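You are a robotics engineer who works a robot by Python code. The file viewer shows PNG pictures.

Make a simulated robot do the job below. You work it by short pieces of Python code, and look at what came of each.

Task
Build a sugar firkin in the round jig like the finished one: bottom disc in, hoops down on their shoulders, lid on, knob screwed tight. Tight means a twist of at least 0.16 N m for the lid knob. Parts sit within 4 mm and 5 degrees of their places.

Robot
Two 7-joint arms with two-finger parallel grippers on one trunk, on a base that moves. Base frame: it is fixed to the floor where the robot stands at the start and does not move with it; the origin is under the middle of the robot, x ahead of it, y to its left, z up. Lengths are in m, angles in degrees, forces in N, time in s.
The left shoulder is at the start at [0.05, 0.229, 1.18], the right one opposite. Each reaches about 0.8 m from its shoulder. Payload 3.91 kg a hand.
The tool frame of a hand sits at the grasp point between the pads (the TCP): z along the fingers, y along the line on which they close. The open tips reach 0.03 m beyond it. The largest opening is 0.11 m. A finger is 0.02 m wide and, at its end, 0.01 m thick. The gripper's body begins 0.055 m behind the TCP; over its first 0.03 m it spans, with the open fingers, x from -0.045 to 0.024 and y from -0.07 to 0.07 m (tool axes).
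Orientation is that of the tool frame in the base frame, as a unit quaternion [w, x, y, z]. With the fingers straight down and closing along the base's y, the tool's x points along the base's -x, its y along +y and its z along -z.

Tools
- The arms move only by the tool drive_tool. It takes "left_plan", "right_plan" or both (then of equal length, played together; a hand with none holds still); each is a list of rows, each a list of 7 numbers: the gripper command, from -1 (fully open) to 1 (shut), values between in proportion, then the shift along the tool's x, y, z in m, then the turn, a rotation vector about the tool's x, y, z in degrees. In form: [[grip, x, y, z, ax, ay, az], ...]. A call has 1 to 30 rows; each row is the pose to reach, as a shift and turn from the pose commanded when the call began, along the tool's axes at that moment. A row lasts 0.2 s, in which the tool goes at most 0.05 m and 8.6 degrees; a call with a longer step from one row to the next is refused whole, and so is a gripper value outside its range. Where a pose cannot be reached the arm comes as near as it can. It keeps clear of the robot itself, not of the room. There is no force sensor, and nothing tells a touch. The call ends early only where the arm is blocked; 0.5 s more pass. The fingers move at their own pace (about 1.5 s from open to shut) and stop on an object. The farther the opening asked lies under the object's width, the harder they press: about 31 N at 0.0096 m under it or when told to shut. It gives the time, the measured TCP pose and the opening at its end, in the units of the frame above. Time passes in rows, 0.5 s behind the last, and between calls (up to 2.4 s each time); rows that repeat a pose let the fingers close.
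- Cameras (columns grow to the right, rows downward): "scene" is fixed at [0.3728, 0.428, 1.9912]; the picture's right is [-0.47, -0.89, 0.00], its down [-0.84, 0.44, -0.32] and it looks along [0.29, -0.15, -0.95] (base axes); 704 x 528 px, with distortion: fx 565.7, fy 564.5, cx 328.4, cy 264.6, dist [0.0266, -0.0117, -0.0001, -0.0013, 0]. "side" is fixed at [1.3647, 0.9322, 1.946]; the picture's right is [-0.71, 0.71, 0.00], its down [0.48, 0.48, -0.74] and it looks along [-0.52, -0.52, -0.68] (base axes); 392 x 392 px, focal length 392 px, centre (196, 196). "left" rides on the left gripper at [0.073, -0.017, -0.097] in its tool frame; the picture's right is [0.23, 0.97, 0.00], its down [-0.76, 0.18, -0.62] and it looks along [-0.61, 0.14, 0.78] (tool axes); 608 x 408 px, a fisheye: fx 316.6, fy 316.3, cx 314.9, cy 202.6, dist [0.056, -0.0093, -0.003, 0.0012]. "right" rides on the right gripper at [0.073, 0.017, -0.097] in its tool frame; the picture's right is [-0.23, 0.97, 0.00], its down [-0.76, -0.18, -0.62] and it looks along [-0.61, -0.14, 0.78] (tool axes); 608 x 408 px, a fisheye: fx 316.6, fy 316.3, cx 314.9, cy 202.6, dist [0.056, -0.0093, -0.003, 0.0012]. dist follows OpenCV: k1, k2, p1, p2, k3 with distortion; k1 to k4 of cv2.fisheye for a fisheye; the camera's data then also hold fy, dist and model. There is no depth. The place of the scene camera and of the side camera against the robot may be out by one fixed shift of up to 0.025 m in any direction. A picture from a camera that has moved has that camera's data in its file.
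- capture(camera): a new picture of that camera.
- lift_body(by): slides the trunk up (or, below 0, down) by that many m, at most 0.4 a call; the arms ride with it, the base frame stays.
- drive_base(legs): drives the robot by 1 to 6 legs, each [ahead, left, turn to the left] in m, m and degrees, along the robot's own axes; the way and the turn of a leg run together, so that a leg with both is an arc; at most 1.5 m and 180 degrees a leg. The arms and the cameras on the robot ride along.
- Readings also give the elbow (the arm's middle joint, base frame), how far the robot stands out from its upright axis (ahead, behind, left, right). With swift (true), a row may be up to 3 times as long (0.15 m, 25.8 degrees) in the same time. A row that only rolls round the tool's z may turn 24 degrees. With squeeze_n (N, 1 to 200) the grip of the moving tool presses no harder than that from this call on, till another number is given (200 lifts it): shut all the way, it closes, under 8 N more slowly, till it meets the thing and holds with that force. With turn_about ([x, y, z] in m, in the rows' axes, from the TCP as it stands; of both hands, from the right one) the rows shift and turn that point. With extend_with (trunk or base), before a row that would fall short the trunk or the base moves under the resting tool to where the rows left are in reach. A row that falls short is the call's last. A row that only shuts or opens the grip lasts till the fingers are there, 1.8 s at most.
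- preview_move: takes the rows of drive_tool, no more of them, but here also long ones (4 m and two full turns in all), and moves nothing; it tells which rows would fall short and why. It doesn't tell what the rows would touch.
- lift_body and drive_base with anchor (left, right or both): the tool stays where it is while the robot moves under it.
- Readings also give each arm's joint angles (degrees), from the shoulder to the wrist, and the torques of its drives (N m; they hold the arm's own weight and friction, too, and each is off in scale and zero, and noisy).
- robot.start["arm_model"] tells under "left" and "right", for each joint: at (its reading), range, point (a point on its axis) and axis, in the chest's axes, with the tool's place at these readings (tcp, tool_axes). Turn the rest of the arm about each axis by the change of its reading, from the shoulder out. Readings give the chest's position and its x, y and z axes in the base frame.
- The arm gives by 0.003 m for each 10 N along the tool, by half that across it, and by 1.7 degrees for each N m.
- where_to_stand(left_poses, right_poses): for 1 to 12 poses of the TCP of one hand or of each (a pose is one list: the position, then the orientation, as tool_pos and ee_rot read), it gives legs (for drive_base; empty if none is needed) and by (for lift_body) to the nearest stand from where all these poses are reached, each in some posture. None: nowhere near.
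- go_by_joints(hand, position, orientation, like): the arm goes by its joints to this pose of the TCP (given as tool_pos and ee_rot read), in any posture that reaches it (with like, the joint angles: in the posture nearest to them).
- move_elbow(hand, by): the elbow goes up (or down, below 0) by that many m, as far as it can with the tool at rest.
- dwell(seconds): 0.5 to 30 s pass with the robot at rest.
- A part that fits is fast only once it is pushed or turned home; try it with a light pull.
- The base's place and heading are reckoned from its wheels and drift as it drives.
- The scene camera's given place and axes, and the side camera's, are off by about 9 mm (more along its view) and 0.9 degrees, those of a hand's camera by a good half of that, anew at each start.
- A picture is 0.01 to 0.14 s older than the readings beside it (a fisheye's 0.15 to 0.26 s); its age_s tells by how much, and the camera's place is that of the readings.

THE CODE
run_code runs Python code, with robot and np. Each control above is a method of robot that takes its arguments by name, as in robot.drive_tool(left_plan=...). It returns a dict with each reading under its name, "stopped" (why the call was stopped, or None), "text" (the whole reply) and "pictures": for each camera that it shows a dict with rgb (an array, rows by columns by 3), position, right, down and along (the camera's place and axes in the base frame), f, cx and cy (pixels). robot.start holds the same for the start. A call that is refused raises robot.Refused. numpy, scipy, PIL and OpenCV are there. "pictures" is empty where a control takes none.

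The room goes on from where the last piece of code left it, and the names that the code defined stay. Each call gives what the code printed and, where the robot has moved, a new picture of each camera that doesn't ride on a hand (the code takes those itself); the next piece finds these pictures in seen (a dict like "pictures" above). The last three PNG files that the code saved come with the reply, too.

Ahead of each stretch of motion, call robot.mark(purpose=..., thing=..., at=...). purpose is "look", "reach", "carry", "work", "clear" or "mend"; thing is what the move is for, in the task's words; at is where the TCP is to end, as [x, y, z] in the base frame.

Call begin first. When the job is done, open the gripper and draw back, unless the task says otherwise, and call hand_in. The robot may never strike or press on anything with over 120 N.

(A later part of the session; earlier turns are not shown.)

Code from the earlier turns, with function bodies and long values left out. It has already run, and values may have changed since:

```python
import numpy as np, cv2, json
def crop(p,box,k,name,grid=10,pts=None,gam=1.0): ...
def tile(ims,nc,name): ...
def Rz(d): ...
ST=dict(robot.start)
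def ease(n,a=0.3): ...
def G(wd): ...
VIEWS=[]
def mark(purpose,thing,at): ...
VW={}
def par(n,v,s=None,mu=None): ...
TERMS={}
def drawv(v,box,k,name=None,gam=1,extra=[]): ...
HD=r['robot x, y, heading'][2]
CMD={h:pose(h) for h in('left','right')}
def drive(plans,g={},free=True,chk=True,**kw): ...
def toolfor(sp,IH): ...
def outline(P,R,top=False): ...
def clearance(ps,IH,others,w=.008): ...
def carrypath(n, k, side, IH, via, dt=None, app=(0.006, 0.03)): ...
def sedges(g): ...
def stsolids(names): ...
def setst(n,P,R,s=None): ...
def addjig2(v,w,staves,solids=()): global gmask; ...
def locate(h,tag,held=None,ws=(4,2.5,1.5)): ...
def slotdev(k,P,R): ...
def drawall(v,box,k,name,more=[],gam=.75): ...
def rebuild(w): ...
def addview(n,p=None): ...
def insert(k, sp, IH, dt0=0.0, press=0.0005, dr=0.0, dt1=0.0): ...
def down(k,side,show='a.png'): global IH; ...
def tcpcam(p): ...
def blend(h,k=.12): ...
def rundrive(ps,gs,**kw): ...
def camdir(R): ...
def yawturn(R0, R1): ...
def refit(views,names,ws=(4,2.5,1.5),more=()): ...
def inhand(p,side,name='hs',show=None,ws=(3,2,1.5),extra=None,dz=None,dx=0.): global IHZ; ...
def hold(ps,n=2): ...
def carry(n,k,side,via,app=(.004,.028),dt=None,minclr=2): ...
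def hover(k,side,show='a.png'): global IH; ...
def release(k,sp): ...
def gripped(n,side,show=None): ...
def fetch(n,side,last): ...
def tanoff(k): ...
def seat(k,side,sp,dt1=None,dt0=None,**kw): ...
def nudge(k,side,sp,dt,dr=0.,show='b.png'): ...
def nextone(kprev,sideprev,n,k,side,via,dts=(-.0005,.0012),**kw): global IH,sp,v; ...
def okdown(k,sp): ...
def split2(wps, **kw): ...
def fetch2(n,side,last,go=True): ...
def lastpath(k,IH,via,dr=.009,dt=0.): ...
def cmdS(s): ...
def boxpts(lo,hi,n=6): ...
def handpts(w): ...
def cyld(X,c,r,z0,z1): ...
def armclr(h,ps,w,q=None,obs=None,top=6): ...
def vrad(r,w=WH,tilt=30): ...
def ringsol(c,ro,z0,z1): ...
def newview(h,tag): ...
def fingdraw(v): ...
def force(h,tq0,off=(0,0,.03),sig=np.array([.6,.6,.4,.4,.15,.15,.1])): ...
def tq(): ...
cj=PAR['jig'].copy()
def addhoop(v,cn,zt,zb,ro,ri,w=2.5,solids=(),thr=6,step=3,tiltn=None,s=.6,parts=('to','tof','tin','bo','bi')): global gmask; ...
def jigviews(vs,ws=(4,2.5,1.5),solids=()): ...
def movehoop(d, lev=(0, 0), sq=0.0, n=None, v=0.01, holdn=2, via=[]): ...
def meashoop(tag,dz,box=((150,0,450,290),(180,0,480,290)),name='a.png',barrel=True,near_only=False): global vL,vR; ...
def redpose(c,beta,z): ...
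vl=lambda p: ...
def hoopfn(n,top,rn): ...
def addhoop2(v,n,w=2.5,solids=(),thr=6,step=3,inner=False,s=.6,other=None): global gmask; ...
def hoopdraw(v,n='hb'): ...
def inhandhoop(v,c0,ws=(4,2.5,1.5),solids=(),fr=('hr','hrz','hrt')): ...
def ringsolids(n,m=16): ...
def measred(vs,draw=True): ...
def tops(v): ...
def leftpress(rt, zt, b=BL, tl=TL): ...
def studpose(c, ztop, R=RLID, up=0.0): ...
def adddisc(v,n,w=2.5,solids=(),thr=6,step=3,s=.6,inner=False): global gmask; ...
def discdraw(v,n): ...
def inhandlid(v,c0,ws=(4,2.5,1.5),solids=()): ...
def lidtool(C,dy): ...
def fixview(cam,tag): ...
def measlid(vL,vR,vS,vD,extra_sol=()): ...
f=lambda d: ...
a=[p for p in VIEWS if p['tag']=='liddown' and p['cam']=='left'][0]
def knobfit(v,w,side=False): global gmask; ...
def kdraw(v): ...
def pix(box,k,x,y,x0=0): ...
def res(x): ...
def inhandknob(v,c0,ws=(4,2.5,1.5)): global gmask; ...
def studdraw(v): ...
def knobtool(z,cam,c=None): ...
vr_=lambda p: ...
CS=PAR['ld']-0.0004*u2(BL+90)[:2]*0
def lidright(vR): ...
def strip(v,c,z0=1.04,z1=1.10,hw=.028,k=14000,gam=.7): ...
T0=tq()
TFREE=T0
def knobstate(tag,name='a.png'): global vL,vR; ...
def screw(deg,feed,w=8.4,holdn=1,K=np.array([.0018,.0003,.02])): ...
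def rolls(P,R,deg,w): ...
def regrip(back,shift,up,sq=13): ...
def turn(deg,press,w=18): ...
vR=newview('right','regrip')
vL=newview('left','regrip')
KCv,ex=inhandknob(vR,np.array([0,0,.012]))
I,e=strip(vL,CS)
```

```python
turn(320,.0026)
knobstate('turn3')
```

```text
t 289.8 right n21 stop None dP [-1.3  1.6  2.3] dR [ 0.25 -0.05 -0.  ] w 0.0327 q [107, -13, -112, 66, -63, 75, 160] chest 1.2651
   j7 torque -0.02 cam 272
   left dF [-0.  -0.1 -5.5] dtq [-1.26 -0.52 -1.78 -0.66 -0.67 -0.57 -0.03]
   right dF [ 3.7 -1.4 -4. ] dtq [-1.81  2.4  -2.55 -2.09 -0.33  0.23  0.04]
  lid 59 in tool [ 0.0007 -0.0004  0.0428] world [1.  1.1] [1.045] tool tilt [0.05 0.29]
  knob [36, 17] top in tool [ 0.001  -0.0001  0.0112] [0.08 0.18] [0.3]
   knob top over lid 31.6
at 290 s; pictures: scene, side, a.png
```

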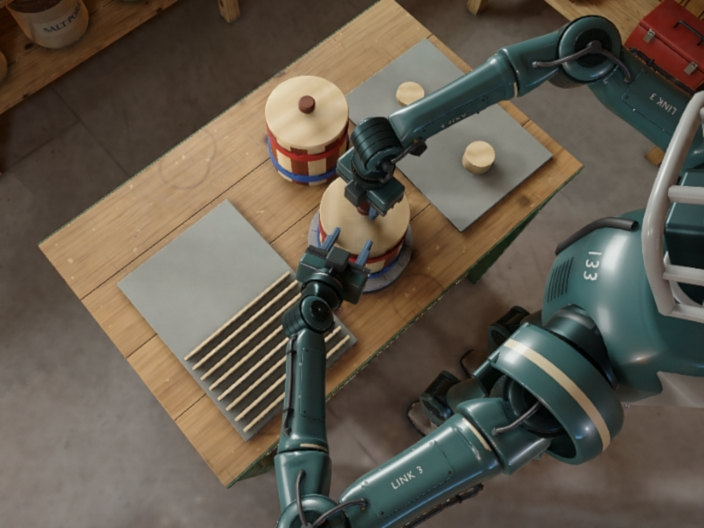

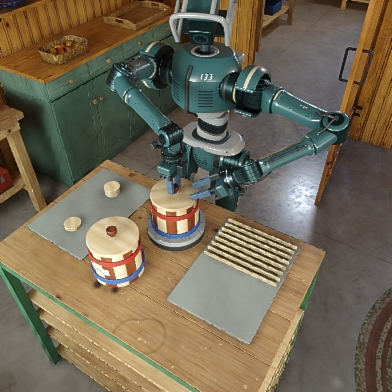

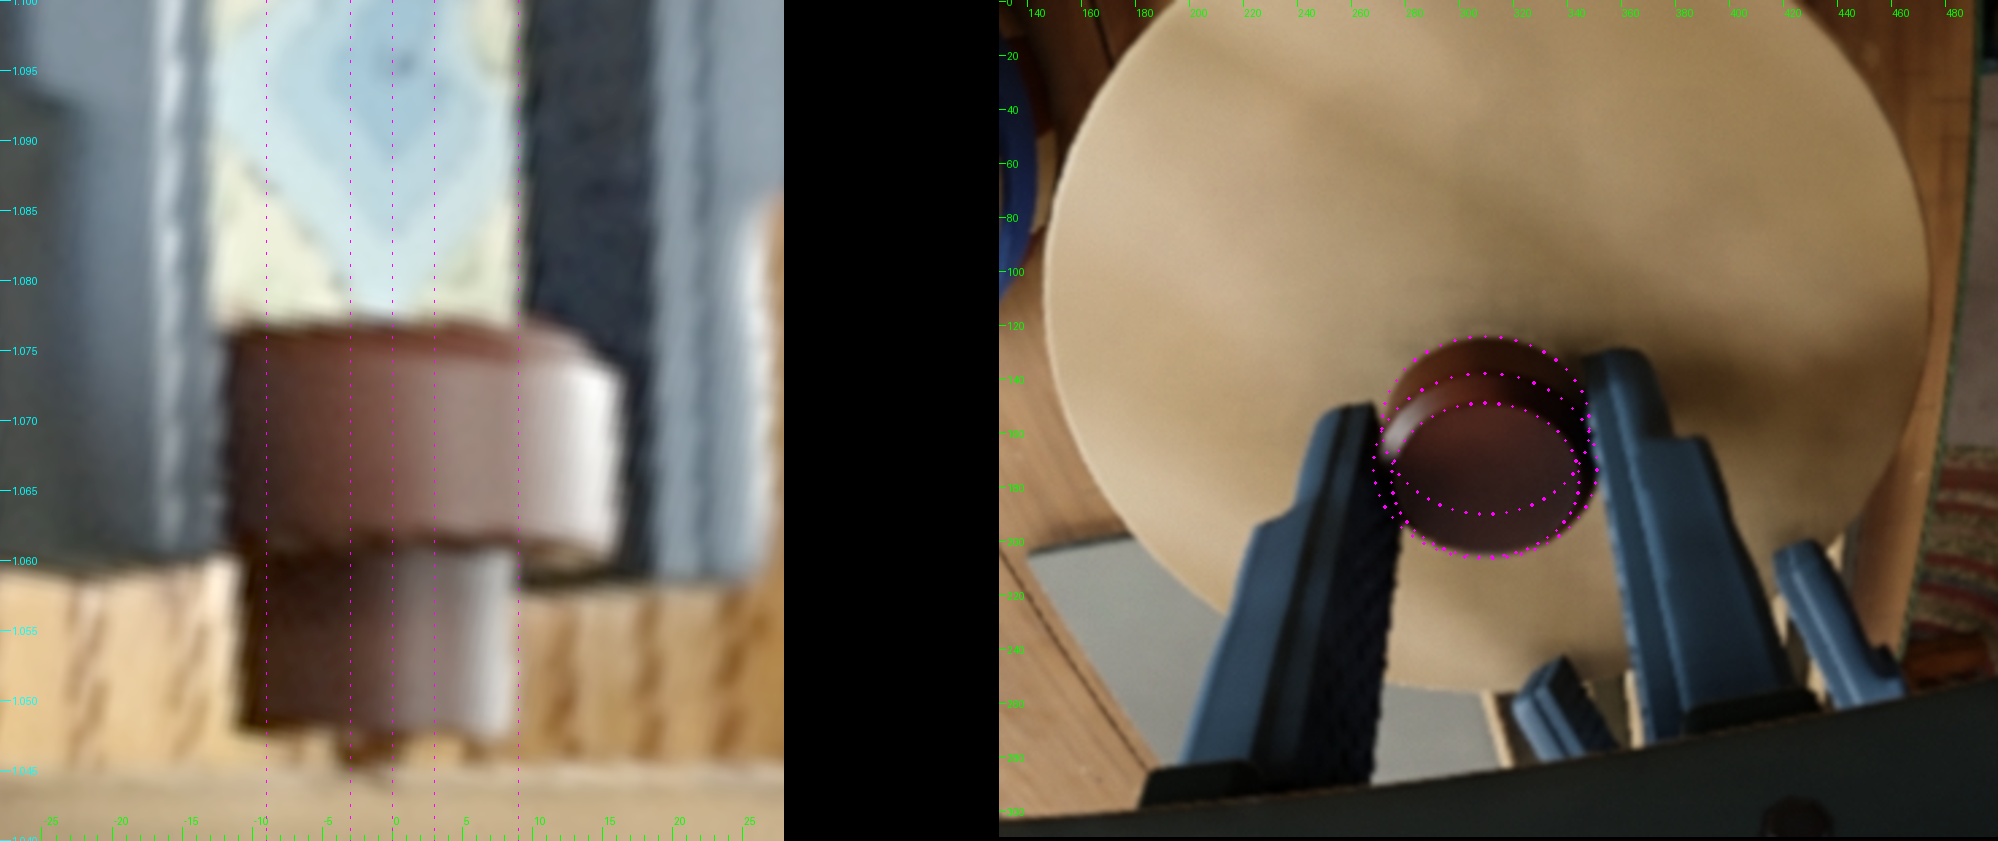

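```python
regrip(320,[.0007,-.0002,0],.0016)
TFREE['right']=np.array(ST['right_joint torques']);print(TFREE['right'])
turn(320,.0026)
knobstate('turn4')
```

```text
t 295.6 right n20 stop None dP [-0.6 -1.1 -0. ] dR [0.19 0.12 0.32] w 0.0327 q [94, -10, -94, 66, -84, 88, -157] chest 1.2651
[14.16  1.36  5.91 -1.02 -0.25  0.11 -0.1 ]
t 299.9 right n21 stop None dP [ 0.1 -0.7  2.3] dR [0.21 0.27 0.09] w 0.0327 q [107, -13, -112, 66, -63, 75, 160] chest 1.266
   j7 torque -0.06 cam 272
   left dF [ 0.4  0.  -5.8] dtq [-1.28 -0.74 -1.7  -0.98 -0.7  -0.57  0.  ]
   right dF [ 1.4 -2.4 -4. ] dtq [-1.37  2.16 -2.76 -0.65  0.19  0.36  0.04]
  lid 63 in tool [ 0.0002 -0.0005  0.0413] world [1.1 0.2] [1.0458] tool tilt [-0.09  0.2 ]
  knob [33, 15] top in tool [ 0.0004 -0.0002  0.0108] [0.08 0.19] [0.31]
   knob top over lid 30.5
at 300 s; pictures: scene, side, a.png
```

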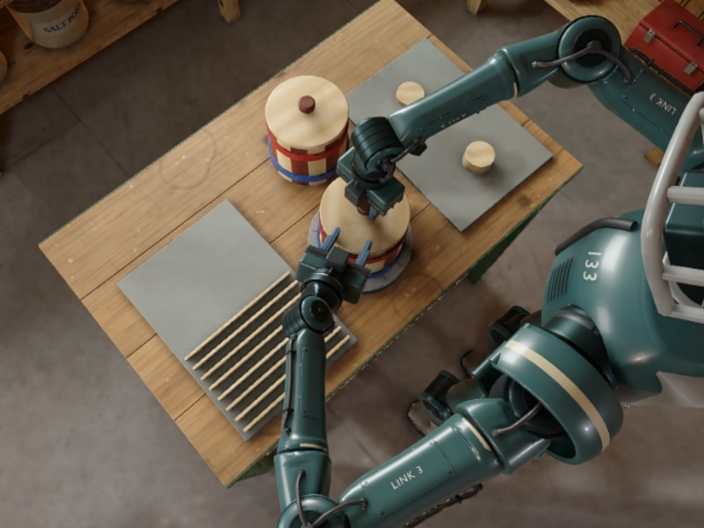

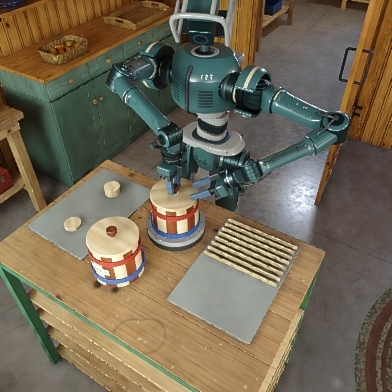

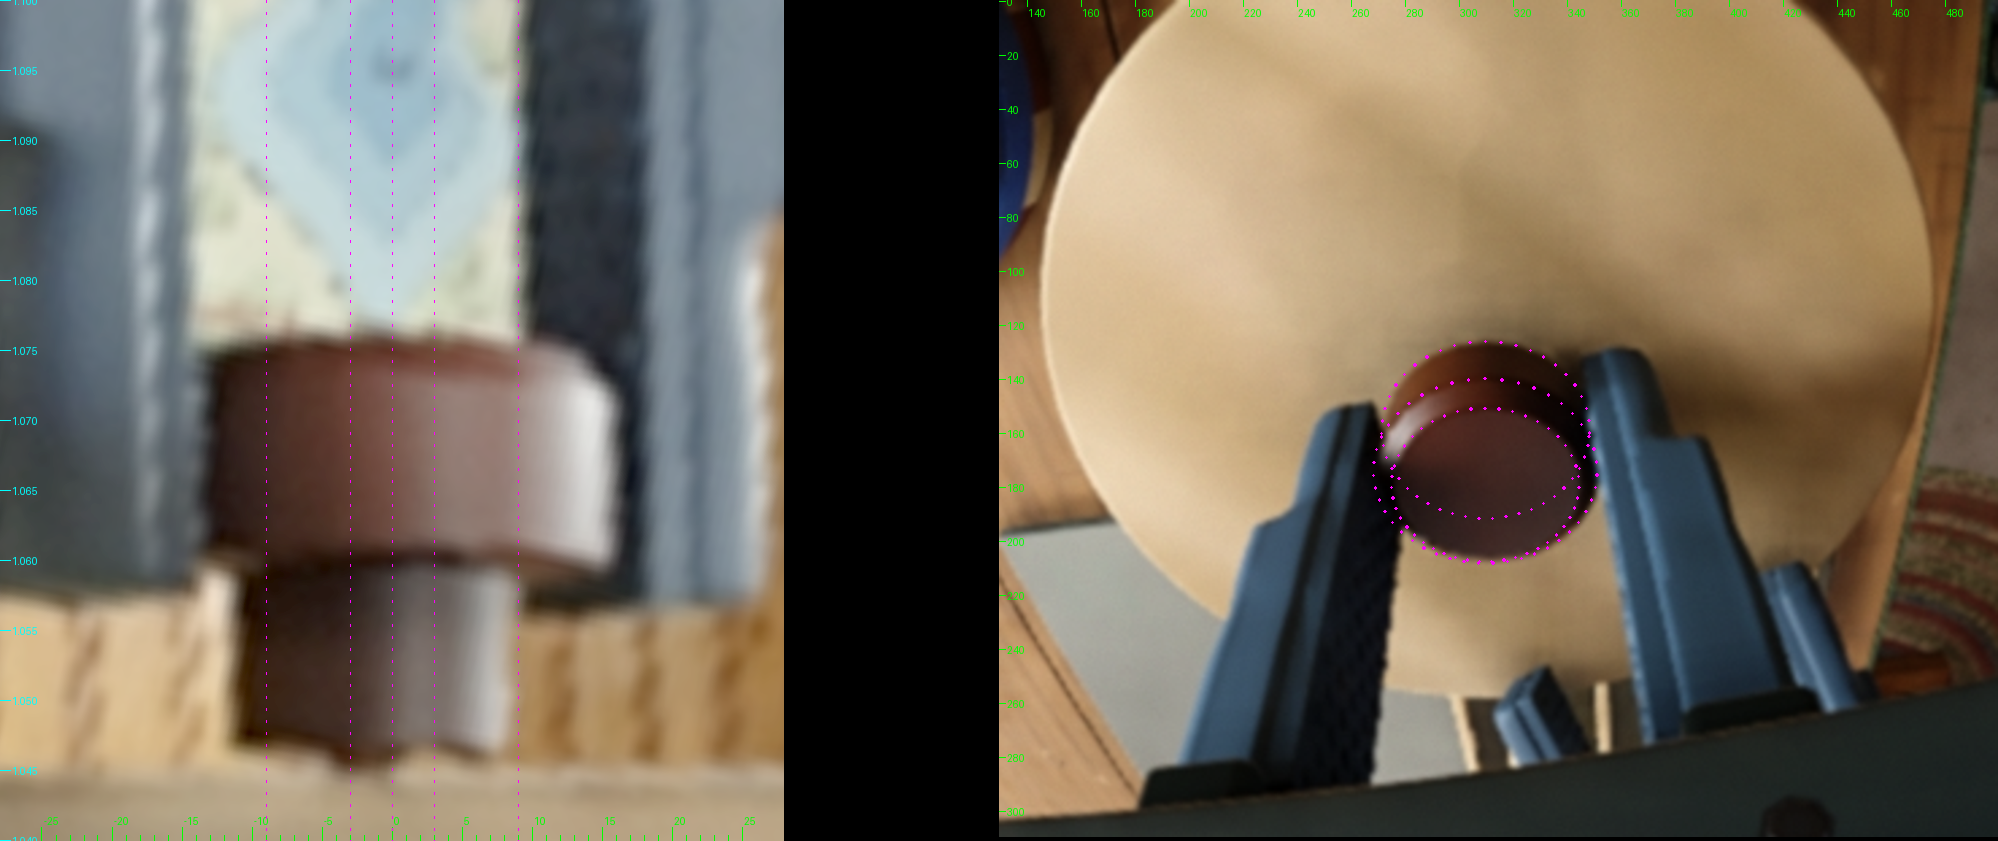

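```python
regrip(320,[.0002,-.0002,0],.0018)
TFREE['right']=np.array(ST['right_joint torques']);print(TFREE['right'])
turn(220,.0026,w=15)
knobstate('turn5')
```

```text
t 305.1 right n20 stop None dP [-0.2  0.  -0.1] dR [-0.22  0.13  0.22] w 0.0331 q [94, -10, -93, 66, -84, 88, -157] chest 1.266
[13.54  1.52  5.16 -1.09 -0.31  0.16 -0.1 ]
t 309.1 right n18 stop None dP [0.5 1.  3.3] dR [0.09 0.14 0.17] w 0.0328 q [100, -11, -102, 66, -75, 82, 62] chest 1.2675
   j7 torque -0.06 cam 12
   left dF [ 0.   0.2 -5.1] dtq [-0.95 -0.72 -1.47 -0.98 -0.67 -0.56 -0.01]
   right dF [ 0.3 -1.8 -4.1] dtq [-2.    1.02 -1.62 -0.21  0.1   0.36  0.04]
  lid 64 in tool [0.0004 0.0007 0.0416] world [1.6 0.6] [1.0463] tool tilt [-0.25  0.19]
  knob [28, 17] top in tool [0.0007 0.0003 0.0106] [0.18 0.09] [0.29]
   knob top over lid 31.0
at 309 s; pictures: scene, side, a.png
```

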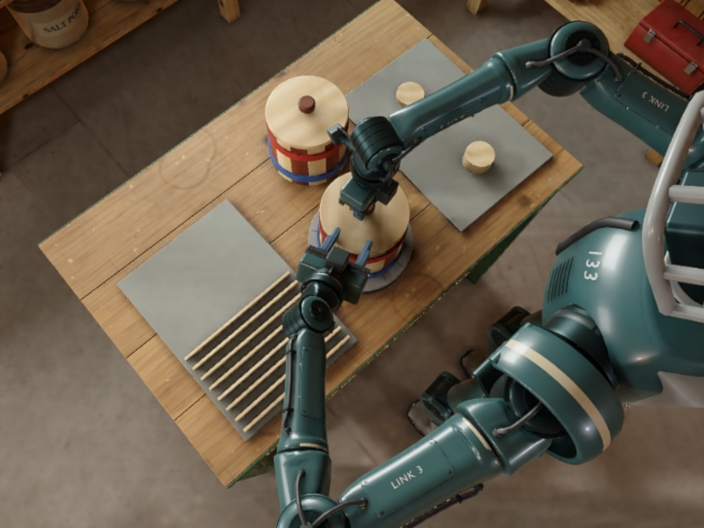

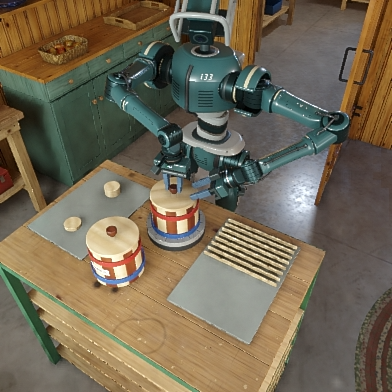

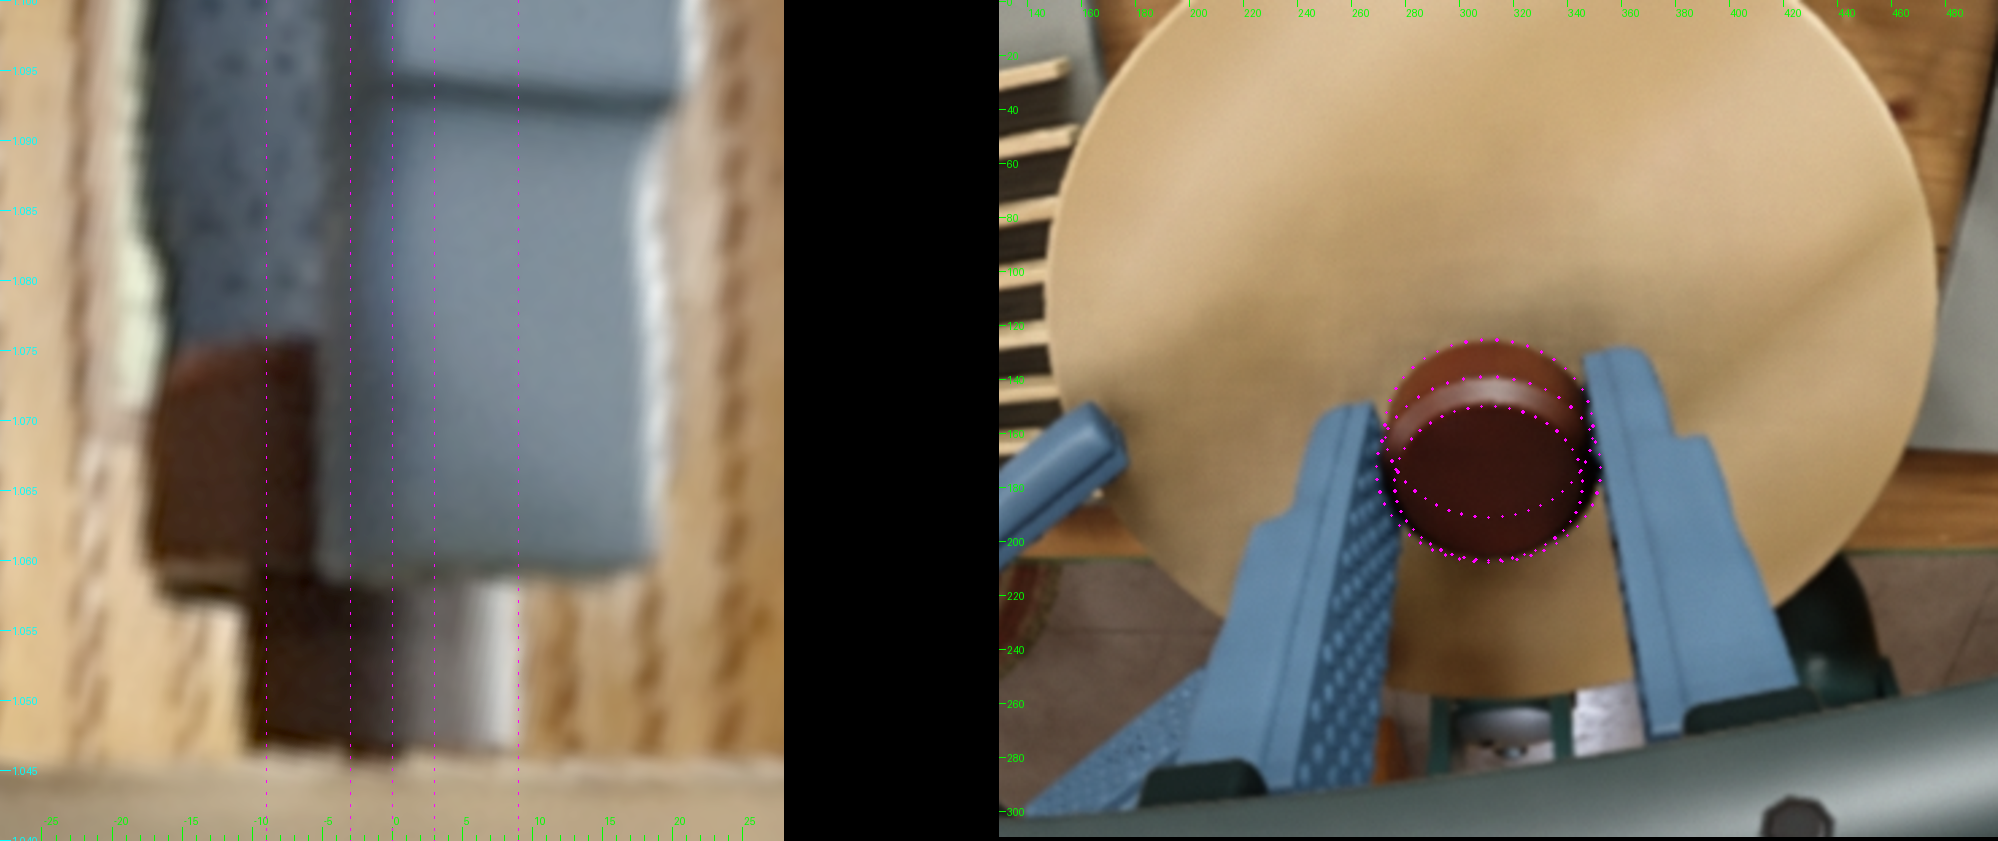

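```python
turn(102,0,w=13)
knobstate('turn6')
```

```text
t 311.4 right n11 stop None dP [0.5 0.7 2.8] dR [0.14 0.18 0.05] w 0.0328 q [107, -12, -112, 66, -63, 74, 162] chest 1.2648
   j7 torque -0.01 cam 270
   left dF [ 0.4 -0.1 -5. ] dtq [-1.22 -0.84 -1.24 -0.94 -0.63 -0.52 -0.14]
   right dF [ 1.5 -1.3 -2.6] dtq [-0.76  2.26 -2.1  -0.87  0.17  0.1   0.09]
  lid 60 in tool [-0.0002 -0.0004  0.0412] world [1.7 0.4] [1.0452] tool tilt [-0.09  0.29]
  knob [16, 9] top in tool [ 0.0031 -0.0015  0.0099] [0.1  0.26] [0.45]
   knob top over lid 31.4
at 311 s; pictures: scene, side, a.png
```

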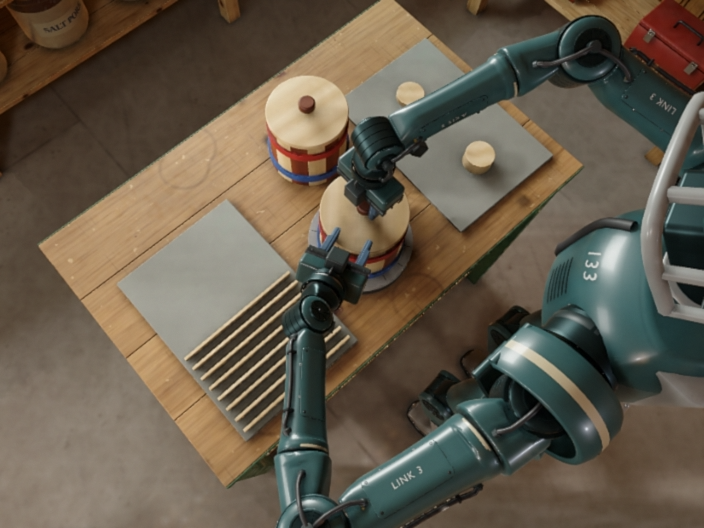

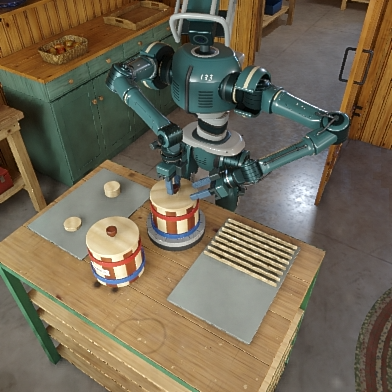

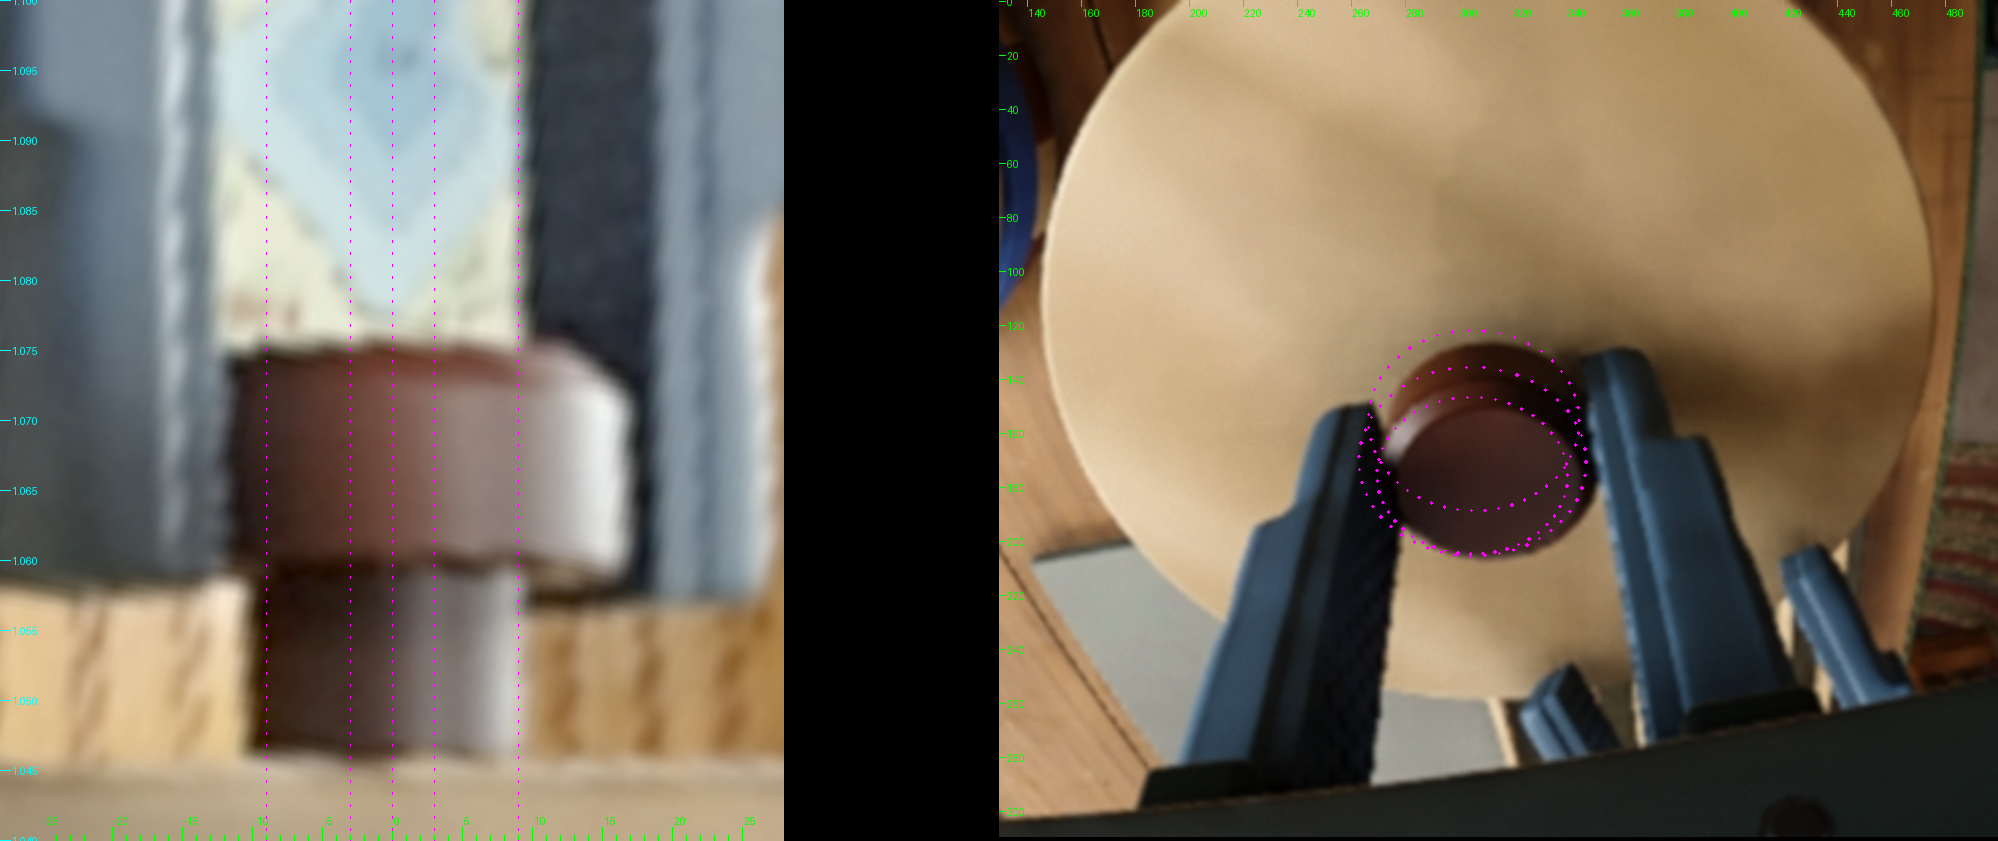

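```python
def turn(deg,press,w=12):
    PR,RR=CMD['right'];P1=PR-[0,0,press];n=int(np.ceil(deg/w))
    ps=([(P1,RR)] if press else [])+[(P1,Rz(-deg*(i+1)/n)@RR) for i in range(n)]
    drive({'right':ps},{'right':1},free=False);print('   j7 torque',ST['right_joint torques'][6],'cam',round((camdir(CMD['right'][1])-HD)%360))
regrip(322,[0,-.0002,0],.0022,sq=16)
TFREE['right']=np.array(ST['right_joint torques']);print(TFREE['right'])
turn(120,.002)
knobstate('turn7')
```

```text
t 316.6 right n20 stop None dP [0.3 1.1 1.3] dR [-0.06  0.1   0.06] w 0.033 q [94, -10, -94, 66, -84, 88, -157] chest 1.2648
[13.56  1.94  5.37 -0.53 -0.38 -0.12 -0.04]
t 319.2 right n11 stop None dP [0.1 1.1 2.9] dR [0.   0.   0.24] w 0.033 q [96, -10, -97, 66, -81, 85, -37] chest 1.267
   j7 torque -0.02 cam 112
   left dF [-0.6 -0.1 -4.5] dtq [-1.23 -0.7  -1.36 -0.58 -0.56 -0.64  0.  ]
   right dF [-0.1 -0.8 -4.5] dtq [-1.28 -0.48 -1.9  -0.48  0.17  0.16  0.02]
  lid 62 in tool [0.     0.0008 0.0418] world [1.4 1.2] [1.0455] tool tilt [-0.11 -0.  ]
  knob [30, 17] top in tool [0.0006 0.0007 0.0113] [0.12 0.18] [0.3]
   knob top over lid 30.5
at 319 s; pictures: scene, side, a.png
```

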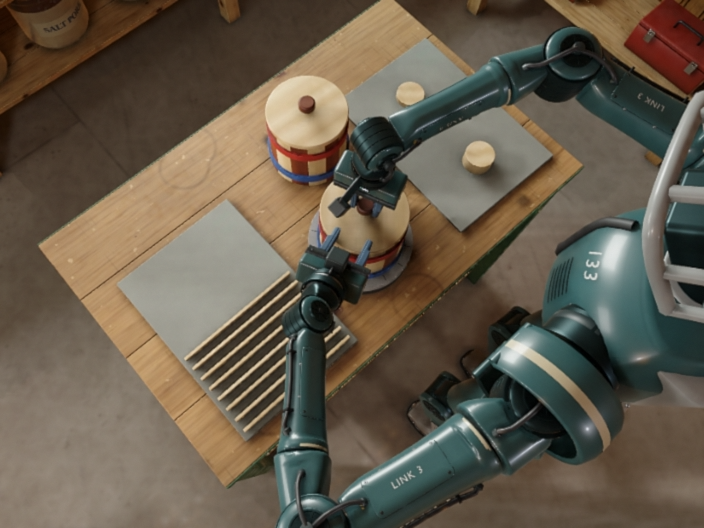

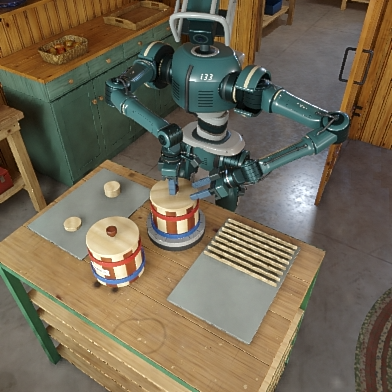

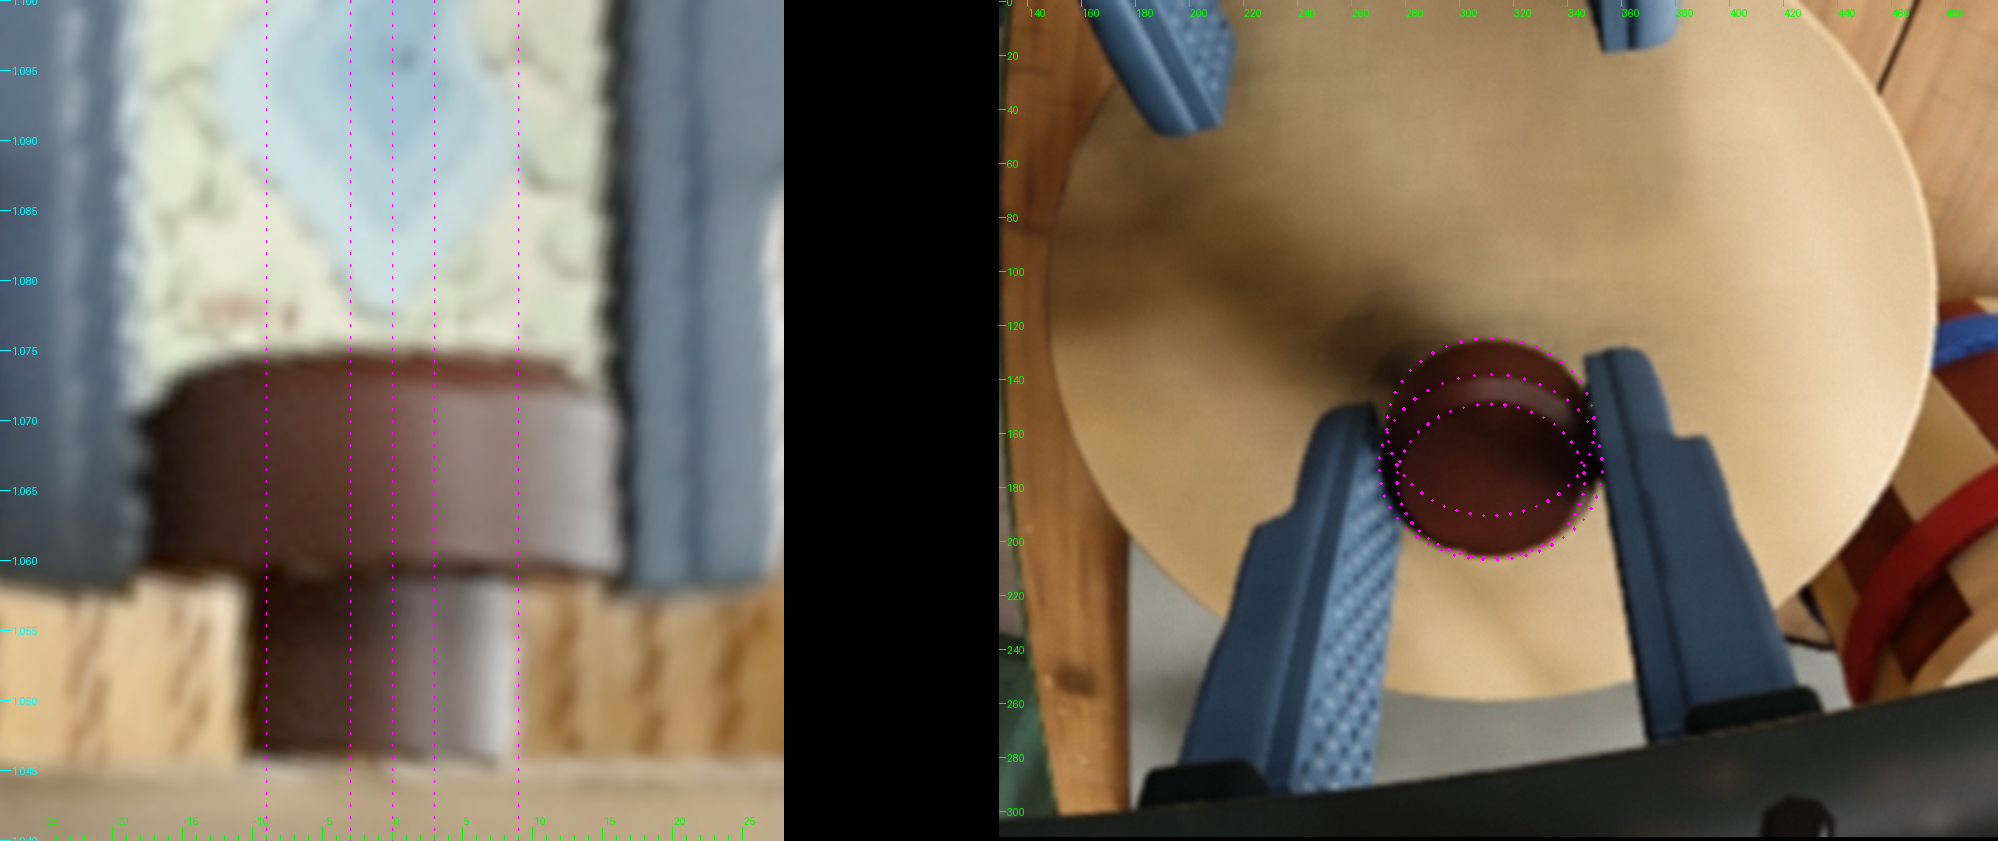

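```python
turn(100,0)
knobstate('turn8')
```

```text
t 321.3 right n9 stop None dP [ 0.4 -0.7  1.2] dR [0.11 0.03 0.3 ] w 0.033 q [101, -11, -103, 66, -74, 81, 62] chest 1.2662
   j7 torque 0.06 cam 12
   left dF [ 0.1  0.3 -5.6] dtq [-1.27 -0.63 -1.6  -1.03 -0.71 -0.57 -0.02]
   right dF [-1.6  0.2  0.2] dtq [-0.1  -1.01 -0.15 -0.93  0.68 -0.03  0.1 ]
  lid 48 in tool [-0.0035 -0.0006  0.0376] world [-1.5 -0.8] [1.0476] tool tilt [-0.03  0.24]
  knob [8, 0] top in tool [ 0.0032 -0.0008  0.0094] [0.52 0.15] [0.89]
   knob top over lid 28.2
at 321 s; pictures: scene, side, a.png
```

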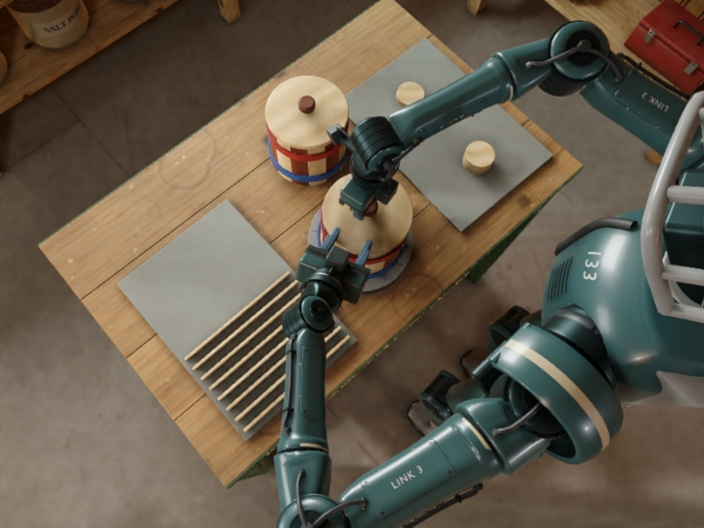

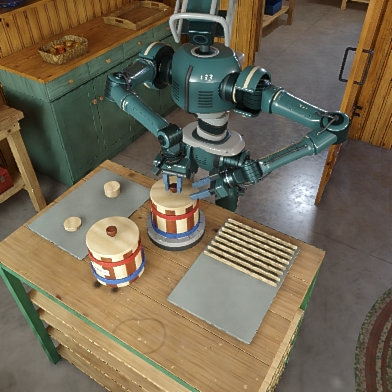

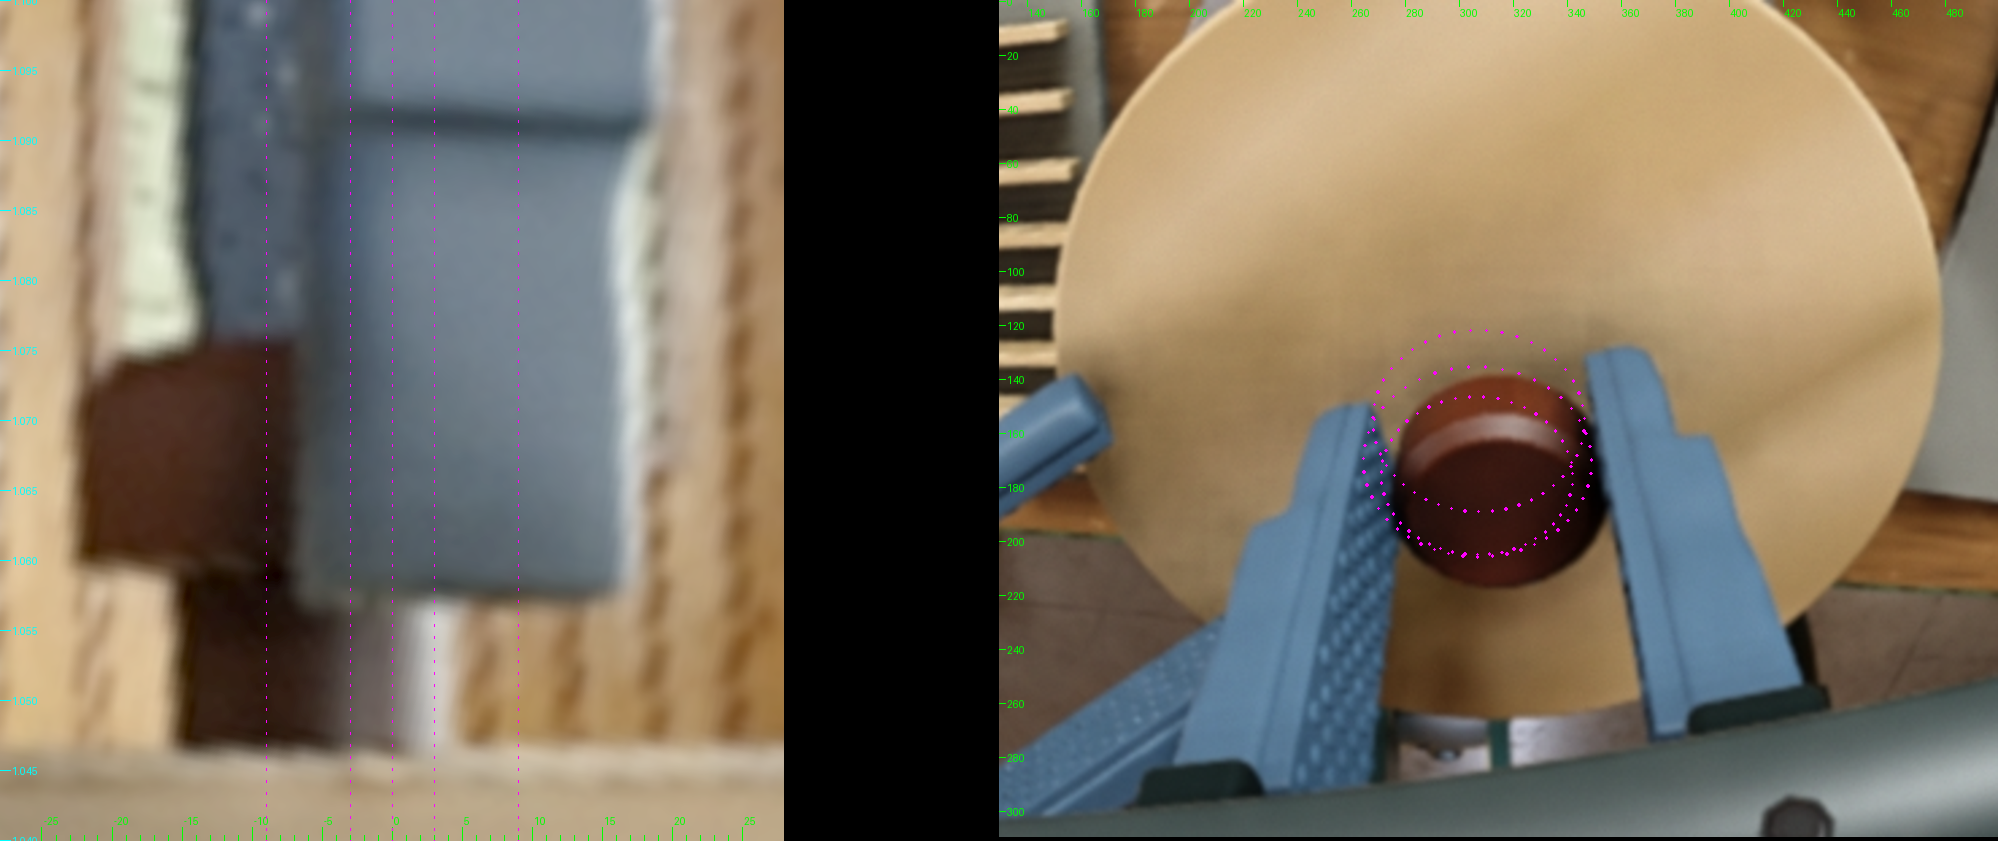

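```python
vS=fixview('scene','t8');vD=fixview('side','t8')
par('ld',cj+[-.002,-.003],[.004,.004]);par('ldz',[1.046],[.003]);par('ldt',[0,0],[.03,.03])
par('hr',cj+[-.001,-.002],[.003,.003]);par('hrz',[1.0105],[.002]);par('hb',cj,[.002,.002]);par('hbz',[.9275],[.001])
for k in list(TERMS):
    if k[1].startswith('k_') and k[2]==vR: TERMS.pop(k)
measlid(vL,vR,vS,vD);measlid(vL,vR,vS,vD)
a=[p for p in VIEWS if p['tag']=='turn7' and p['cam']=='left'][0]
tile([crop(a,(130,0,530,220),2.45,None,gam=.75,grid=20),crop(VW[vL],(130,0,530,220),2.45,None,gam=.75,grid=20),drawv(vS,(295,160,425,300),4.5),drawv(vD,(135,165,215,260),6.5)],2,'a.png')
```

```text
Traceback (most recent call last):
  File "code147", line 5, in <module>
    if k[1].startswith('k_') and k[2]==vR: TERMS.pop(k)
       ^^^^^^^^^^^^^^^
AttributeError: 'tuple' object has no attribute 'startswith'
at 321 s; pictures: none, as the robot has not moved
```

```python
for k in list(TERMS):
    if isinstance(k,tuple) and len(k)>2 and isinstance(k[1],str) and k[1].startswith('k_') and k[2]==vR: TERMS.pop(k)
measlid(vL,vR,vS,vD);measlid(vL,vR,vS,vD)
a=[p for p in VIEWS if p['tag']=='turn7' and p['cam']=='left'][0]
tile([crop(a,(130,0,530,220),2.4,None,gam=.75,grid=20),crop(VW[vL],(130,0,530,220),2.4,None,gam=.75,grid=20),drawv(vS,(295,160,425,300),4.5),drawv(vD,(135,165,215,260),6.5)],2,'a.png')
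```

```text
[(82, 3, 30), 64, (24, 27, 7), (48, 94, 44)]
   lid off [-3.1 -2.2] top [1.0457] tilt [-0.01 -0.2 ] sd [0.36 0.36] red [-1.8 -2. ] [1.0106] blue [0.9275]
   [array([0.6, 0.4, 0.6, 2.6, 0.9, 0.4]), array([-0.8,  0.7,  0.5,  1. ,  1.6,  1.5]), array([-0.3, -0.5,  0. ,  0.1, -0. ,  0. ]), array([ 0.4,  0.2,  0.2, -0.1,  0.1,  0. ])]
   [(80, 4, 30), 64, (23, 26, 7), (48, 91, 39)]
   lid off [-3.1 -2.1] top [1.0457] tilt [-0.01 -0.2 ] sd [0.36 0.36] red [-1.8 -2. ] [1.0106] blue [0.9275]
   [array([0.6, 0.5, 0.6, 2.6, 0.9, 0.4]), array([-0.9,  0.7,  0.5,  1.1,  1.6,  1.5]), array([-0.4, -0.6, -0. ,  0.1, -0.1,  0. ]), array([ 0.4,  0.2,  0.2, -0.1,  0.1,  0. ])]
at 321 s; pictures: a.png
```

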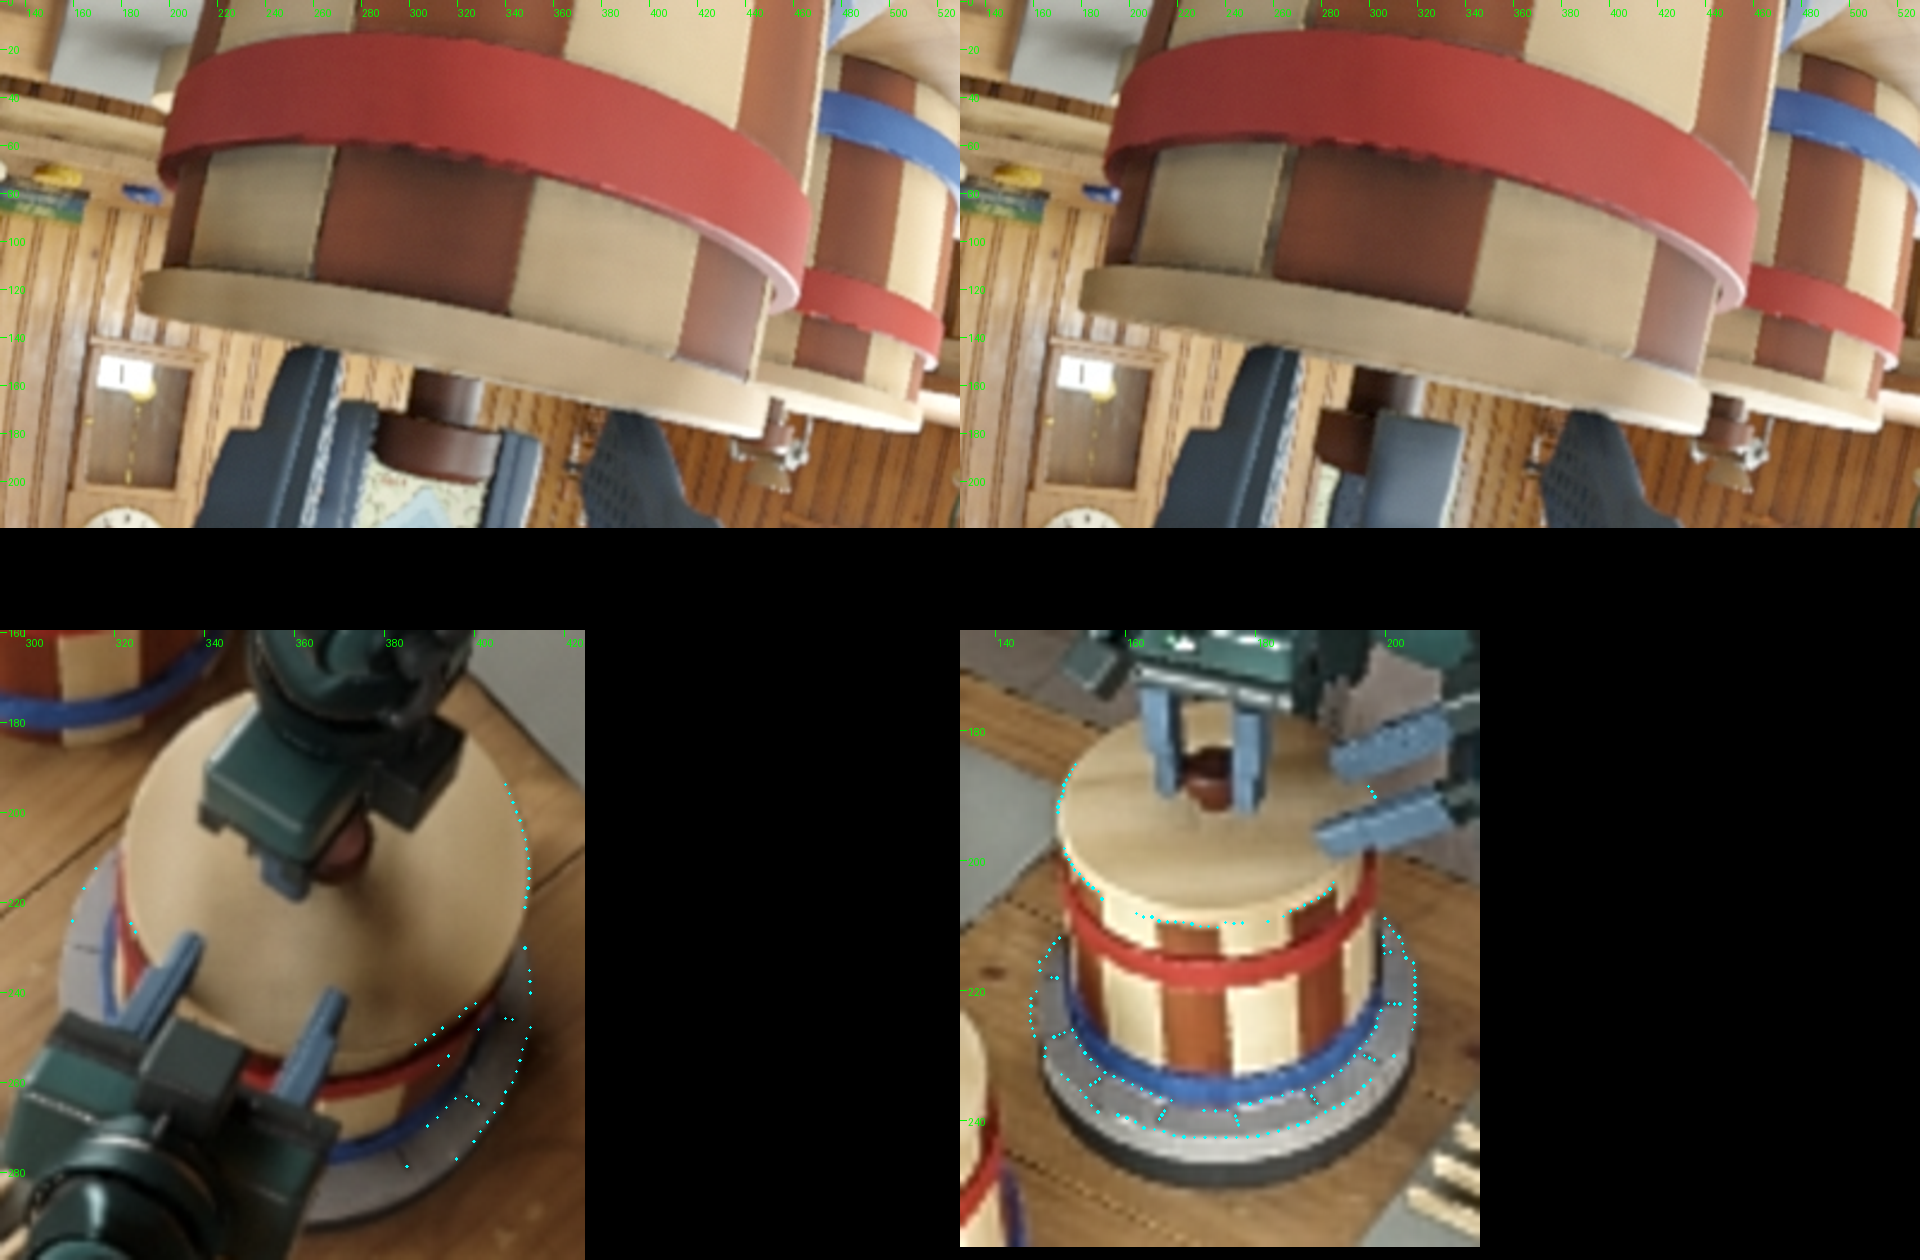

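```python
PR,RR=CMD['right'];d=np.array([.0036,.0029,-.0008])
mark('mend','lid',PR+d)
ps=[(PR,RR)]+[(PR+d*s,RR) for s in(.2,.45,.7,.9,1)]
drive({'right':ps},{'right':1},free=False,squeeze_n=25);print('j7',ST['right_joint torques'][6])
for h in T0: F,d_=force(h,TFREE[h]);print('  ',h,'dF',F.round(1),'dtq',d_.round(2))
def lidcheck(tag,guess,name='a.png',ref='turn7'):
    global vL,vR,vS,vD
    vL=newview('left',tag);vR=newview('right',tag);vS=fixview('scene',tag);vD=fixview('side',tag)
    par('ld',cj+guess,[.004,.004]);par('ldz',[1.0455],[.003]);par('ldt',[0,0],[.03,.03])
    par('hr',cj+np.array(guess)*.6,[.003,.003]);par('hrz',[1.0105],[.002]);par('hb',cj,[.002,.002]);par('hbz',[.9275],[.001])
    measlid(vL,vR,vS,vD);measlid(vL,vR,vS,vD)
    a=[p for p in VIEWS if p['tag']==ref and p['cam']=='left'][0]
    tile([crop(a,(130,0,530,220),2.4,None,gam=.75,grid=20),crop(VW[vL],(130,0,530,220),2.4,None,gam=.75,grid=20),drawv(vR,(120,0,520,290),2.2),drawv(vD,(135,165,215,260),6.5)],2,name)
lidcheck('recentre',[0,0])
```

```text
t 322.5 right n6 stop None dP [-0.7 -1.3  1.2] dR [0.11 0.03 0.64] w 0.0325 q [100, -11, -103, 65, -74, 81, 61] chest 1.2663
j7 0.17
   left dF [ 0.9 -1.1 -6.1] dtq [-1.42 -1.19 -1.52 -0.61 -0.75 -0.59 -0.1 ]
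   right dF [-0.1  2.  -2.3] dtq [-0.67 -0.88 -0.51 -0.77  0.26 -0.45  0.21]
   [(91, 4, 36), 68, (28, 28, 7), (47, 89, 56)]
   lid off [-1.9 -0.4] top [1.0446] tilt [-0.15 -0.09] sd [0.35 0.35] red [-0.4 -0.2] [1.0097] blue [0.9272]
   [array([ 1.2, -0.8,  0.7,  0.1,  0.4,  2. ]), array([-1.2,  0.3,  1. ,  1.1, -0.2,  0.2]), array([-0.1, -0.5, -0. ,  0.1, -0. ,  0.1]), array([ 0.5,  0.1,  0.2, -0. ,  0.2,  0.1])]
   [(93, 4, 51), 67, (28, 28, 7), (47, 89, 56)]
   lid off [-1.9 -0.4] top [1.0446] tilt [-0.15 -0.1 ] sd [0.35 0.35] red [-0.5 -0.2] [1.0096] blue [0.9272]
   [array([ 1.3, -0.8,  0.6,  0.1,  0.5,  1.7]), array([-1.2,  0.3,  1. ,  1. , -0.2,  0.2]), array([-0.1, -0.5, -0. ,  0.1, -0. ,  0.1]), array([ 0.5,  0.1,  0.2, -0. ,  0.2,  0.1])]
at 323 s; pictures: scene, side, a.png
```

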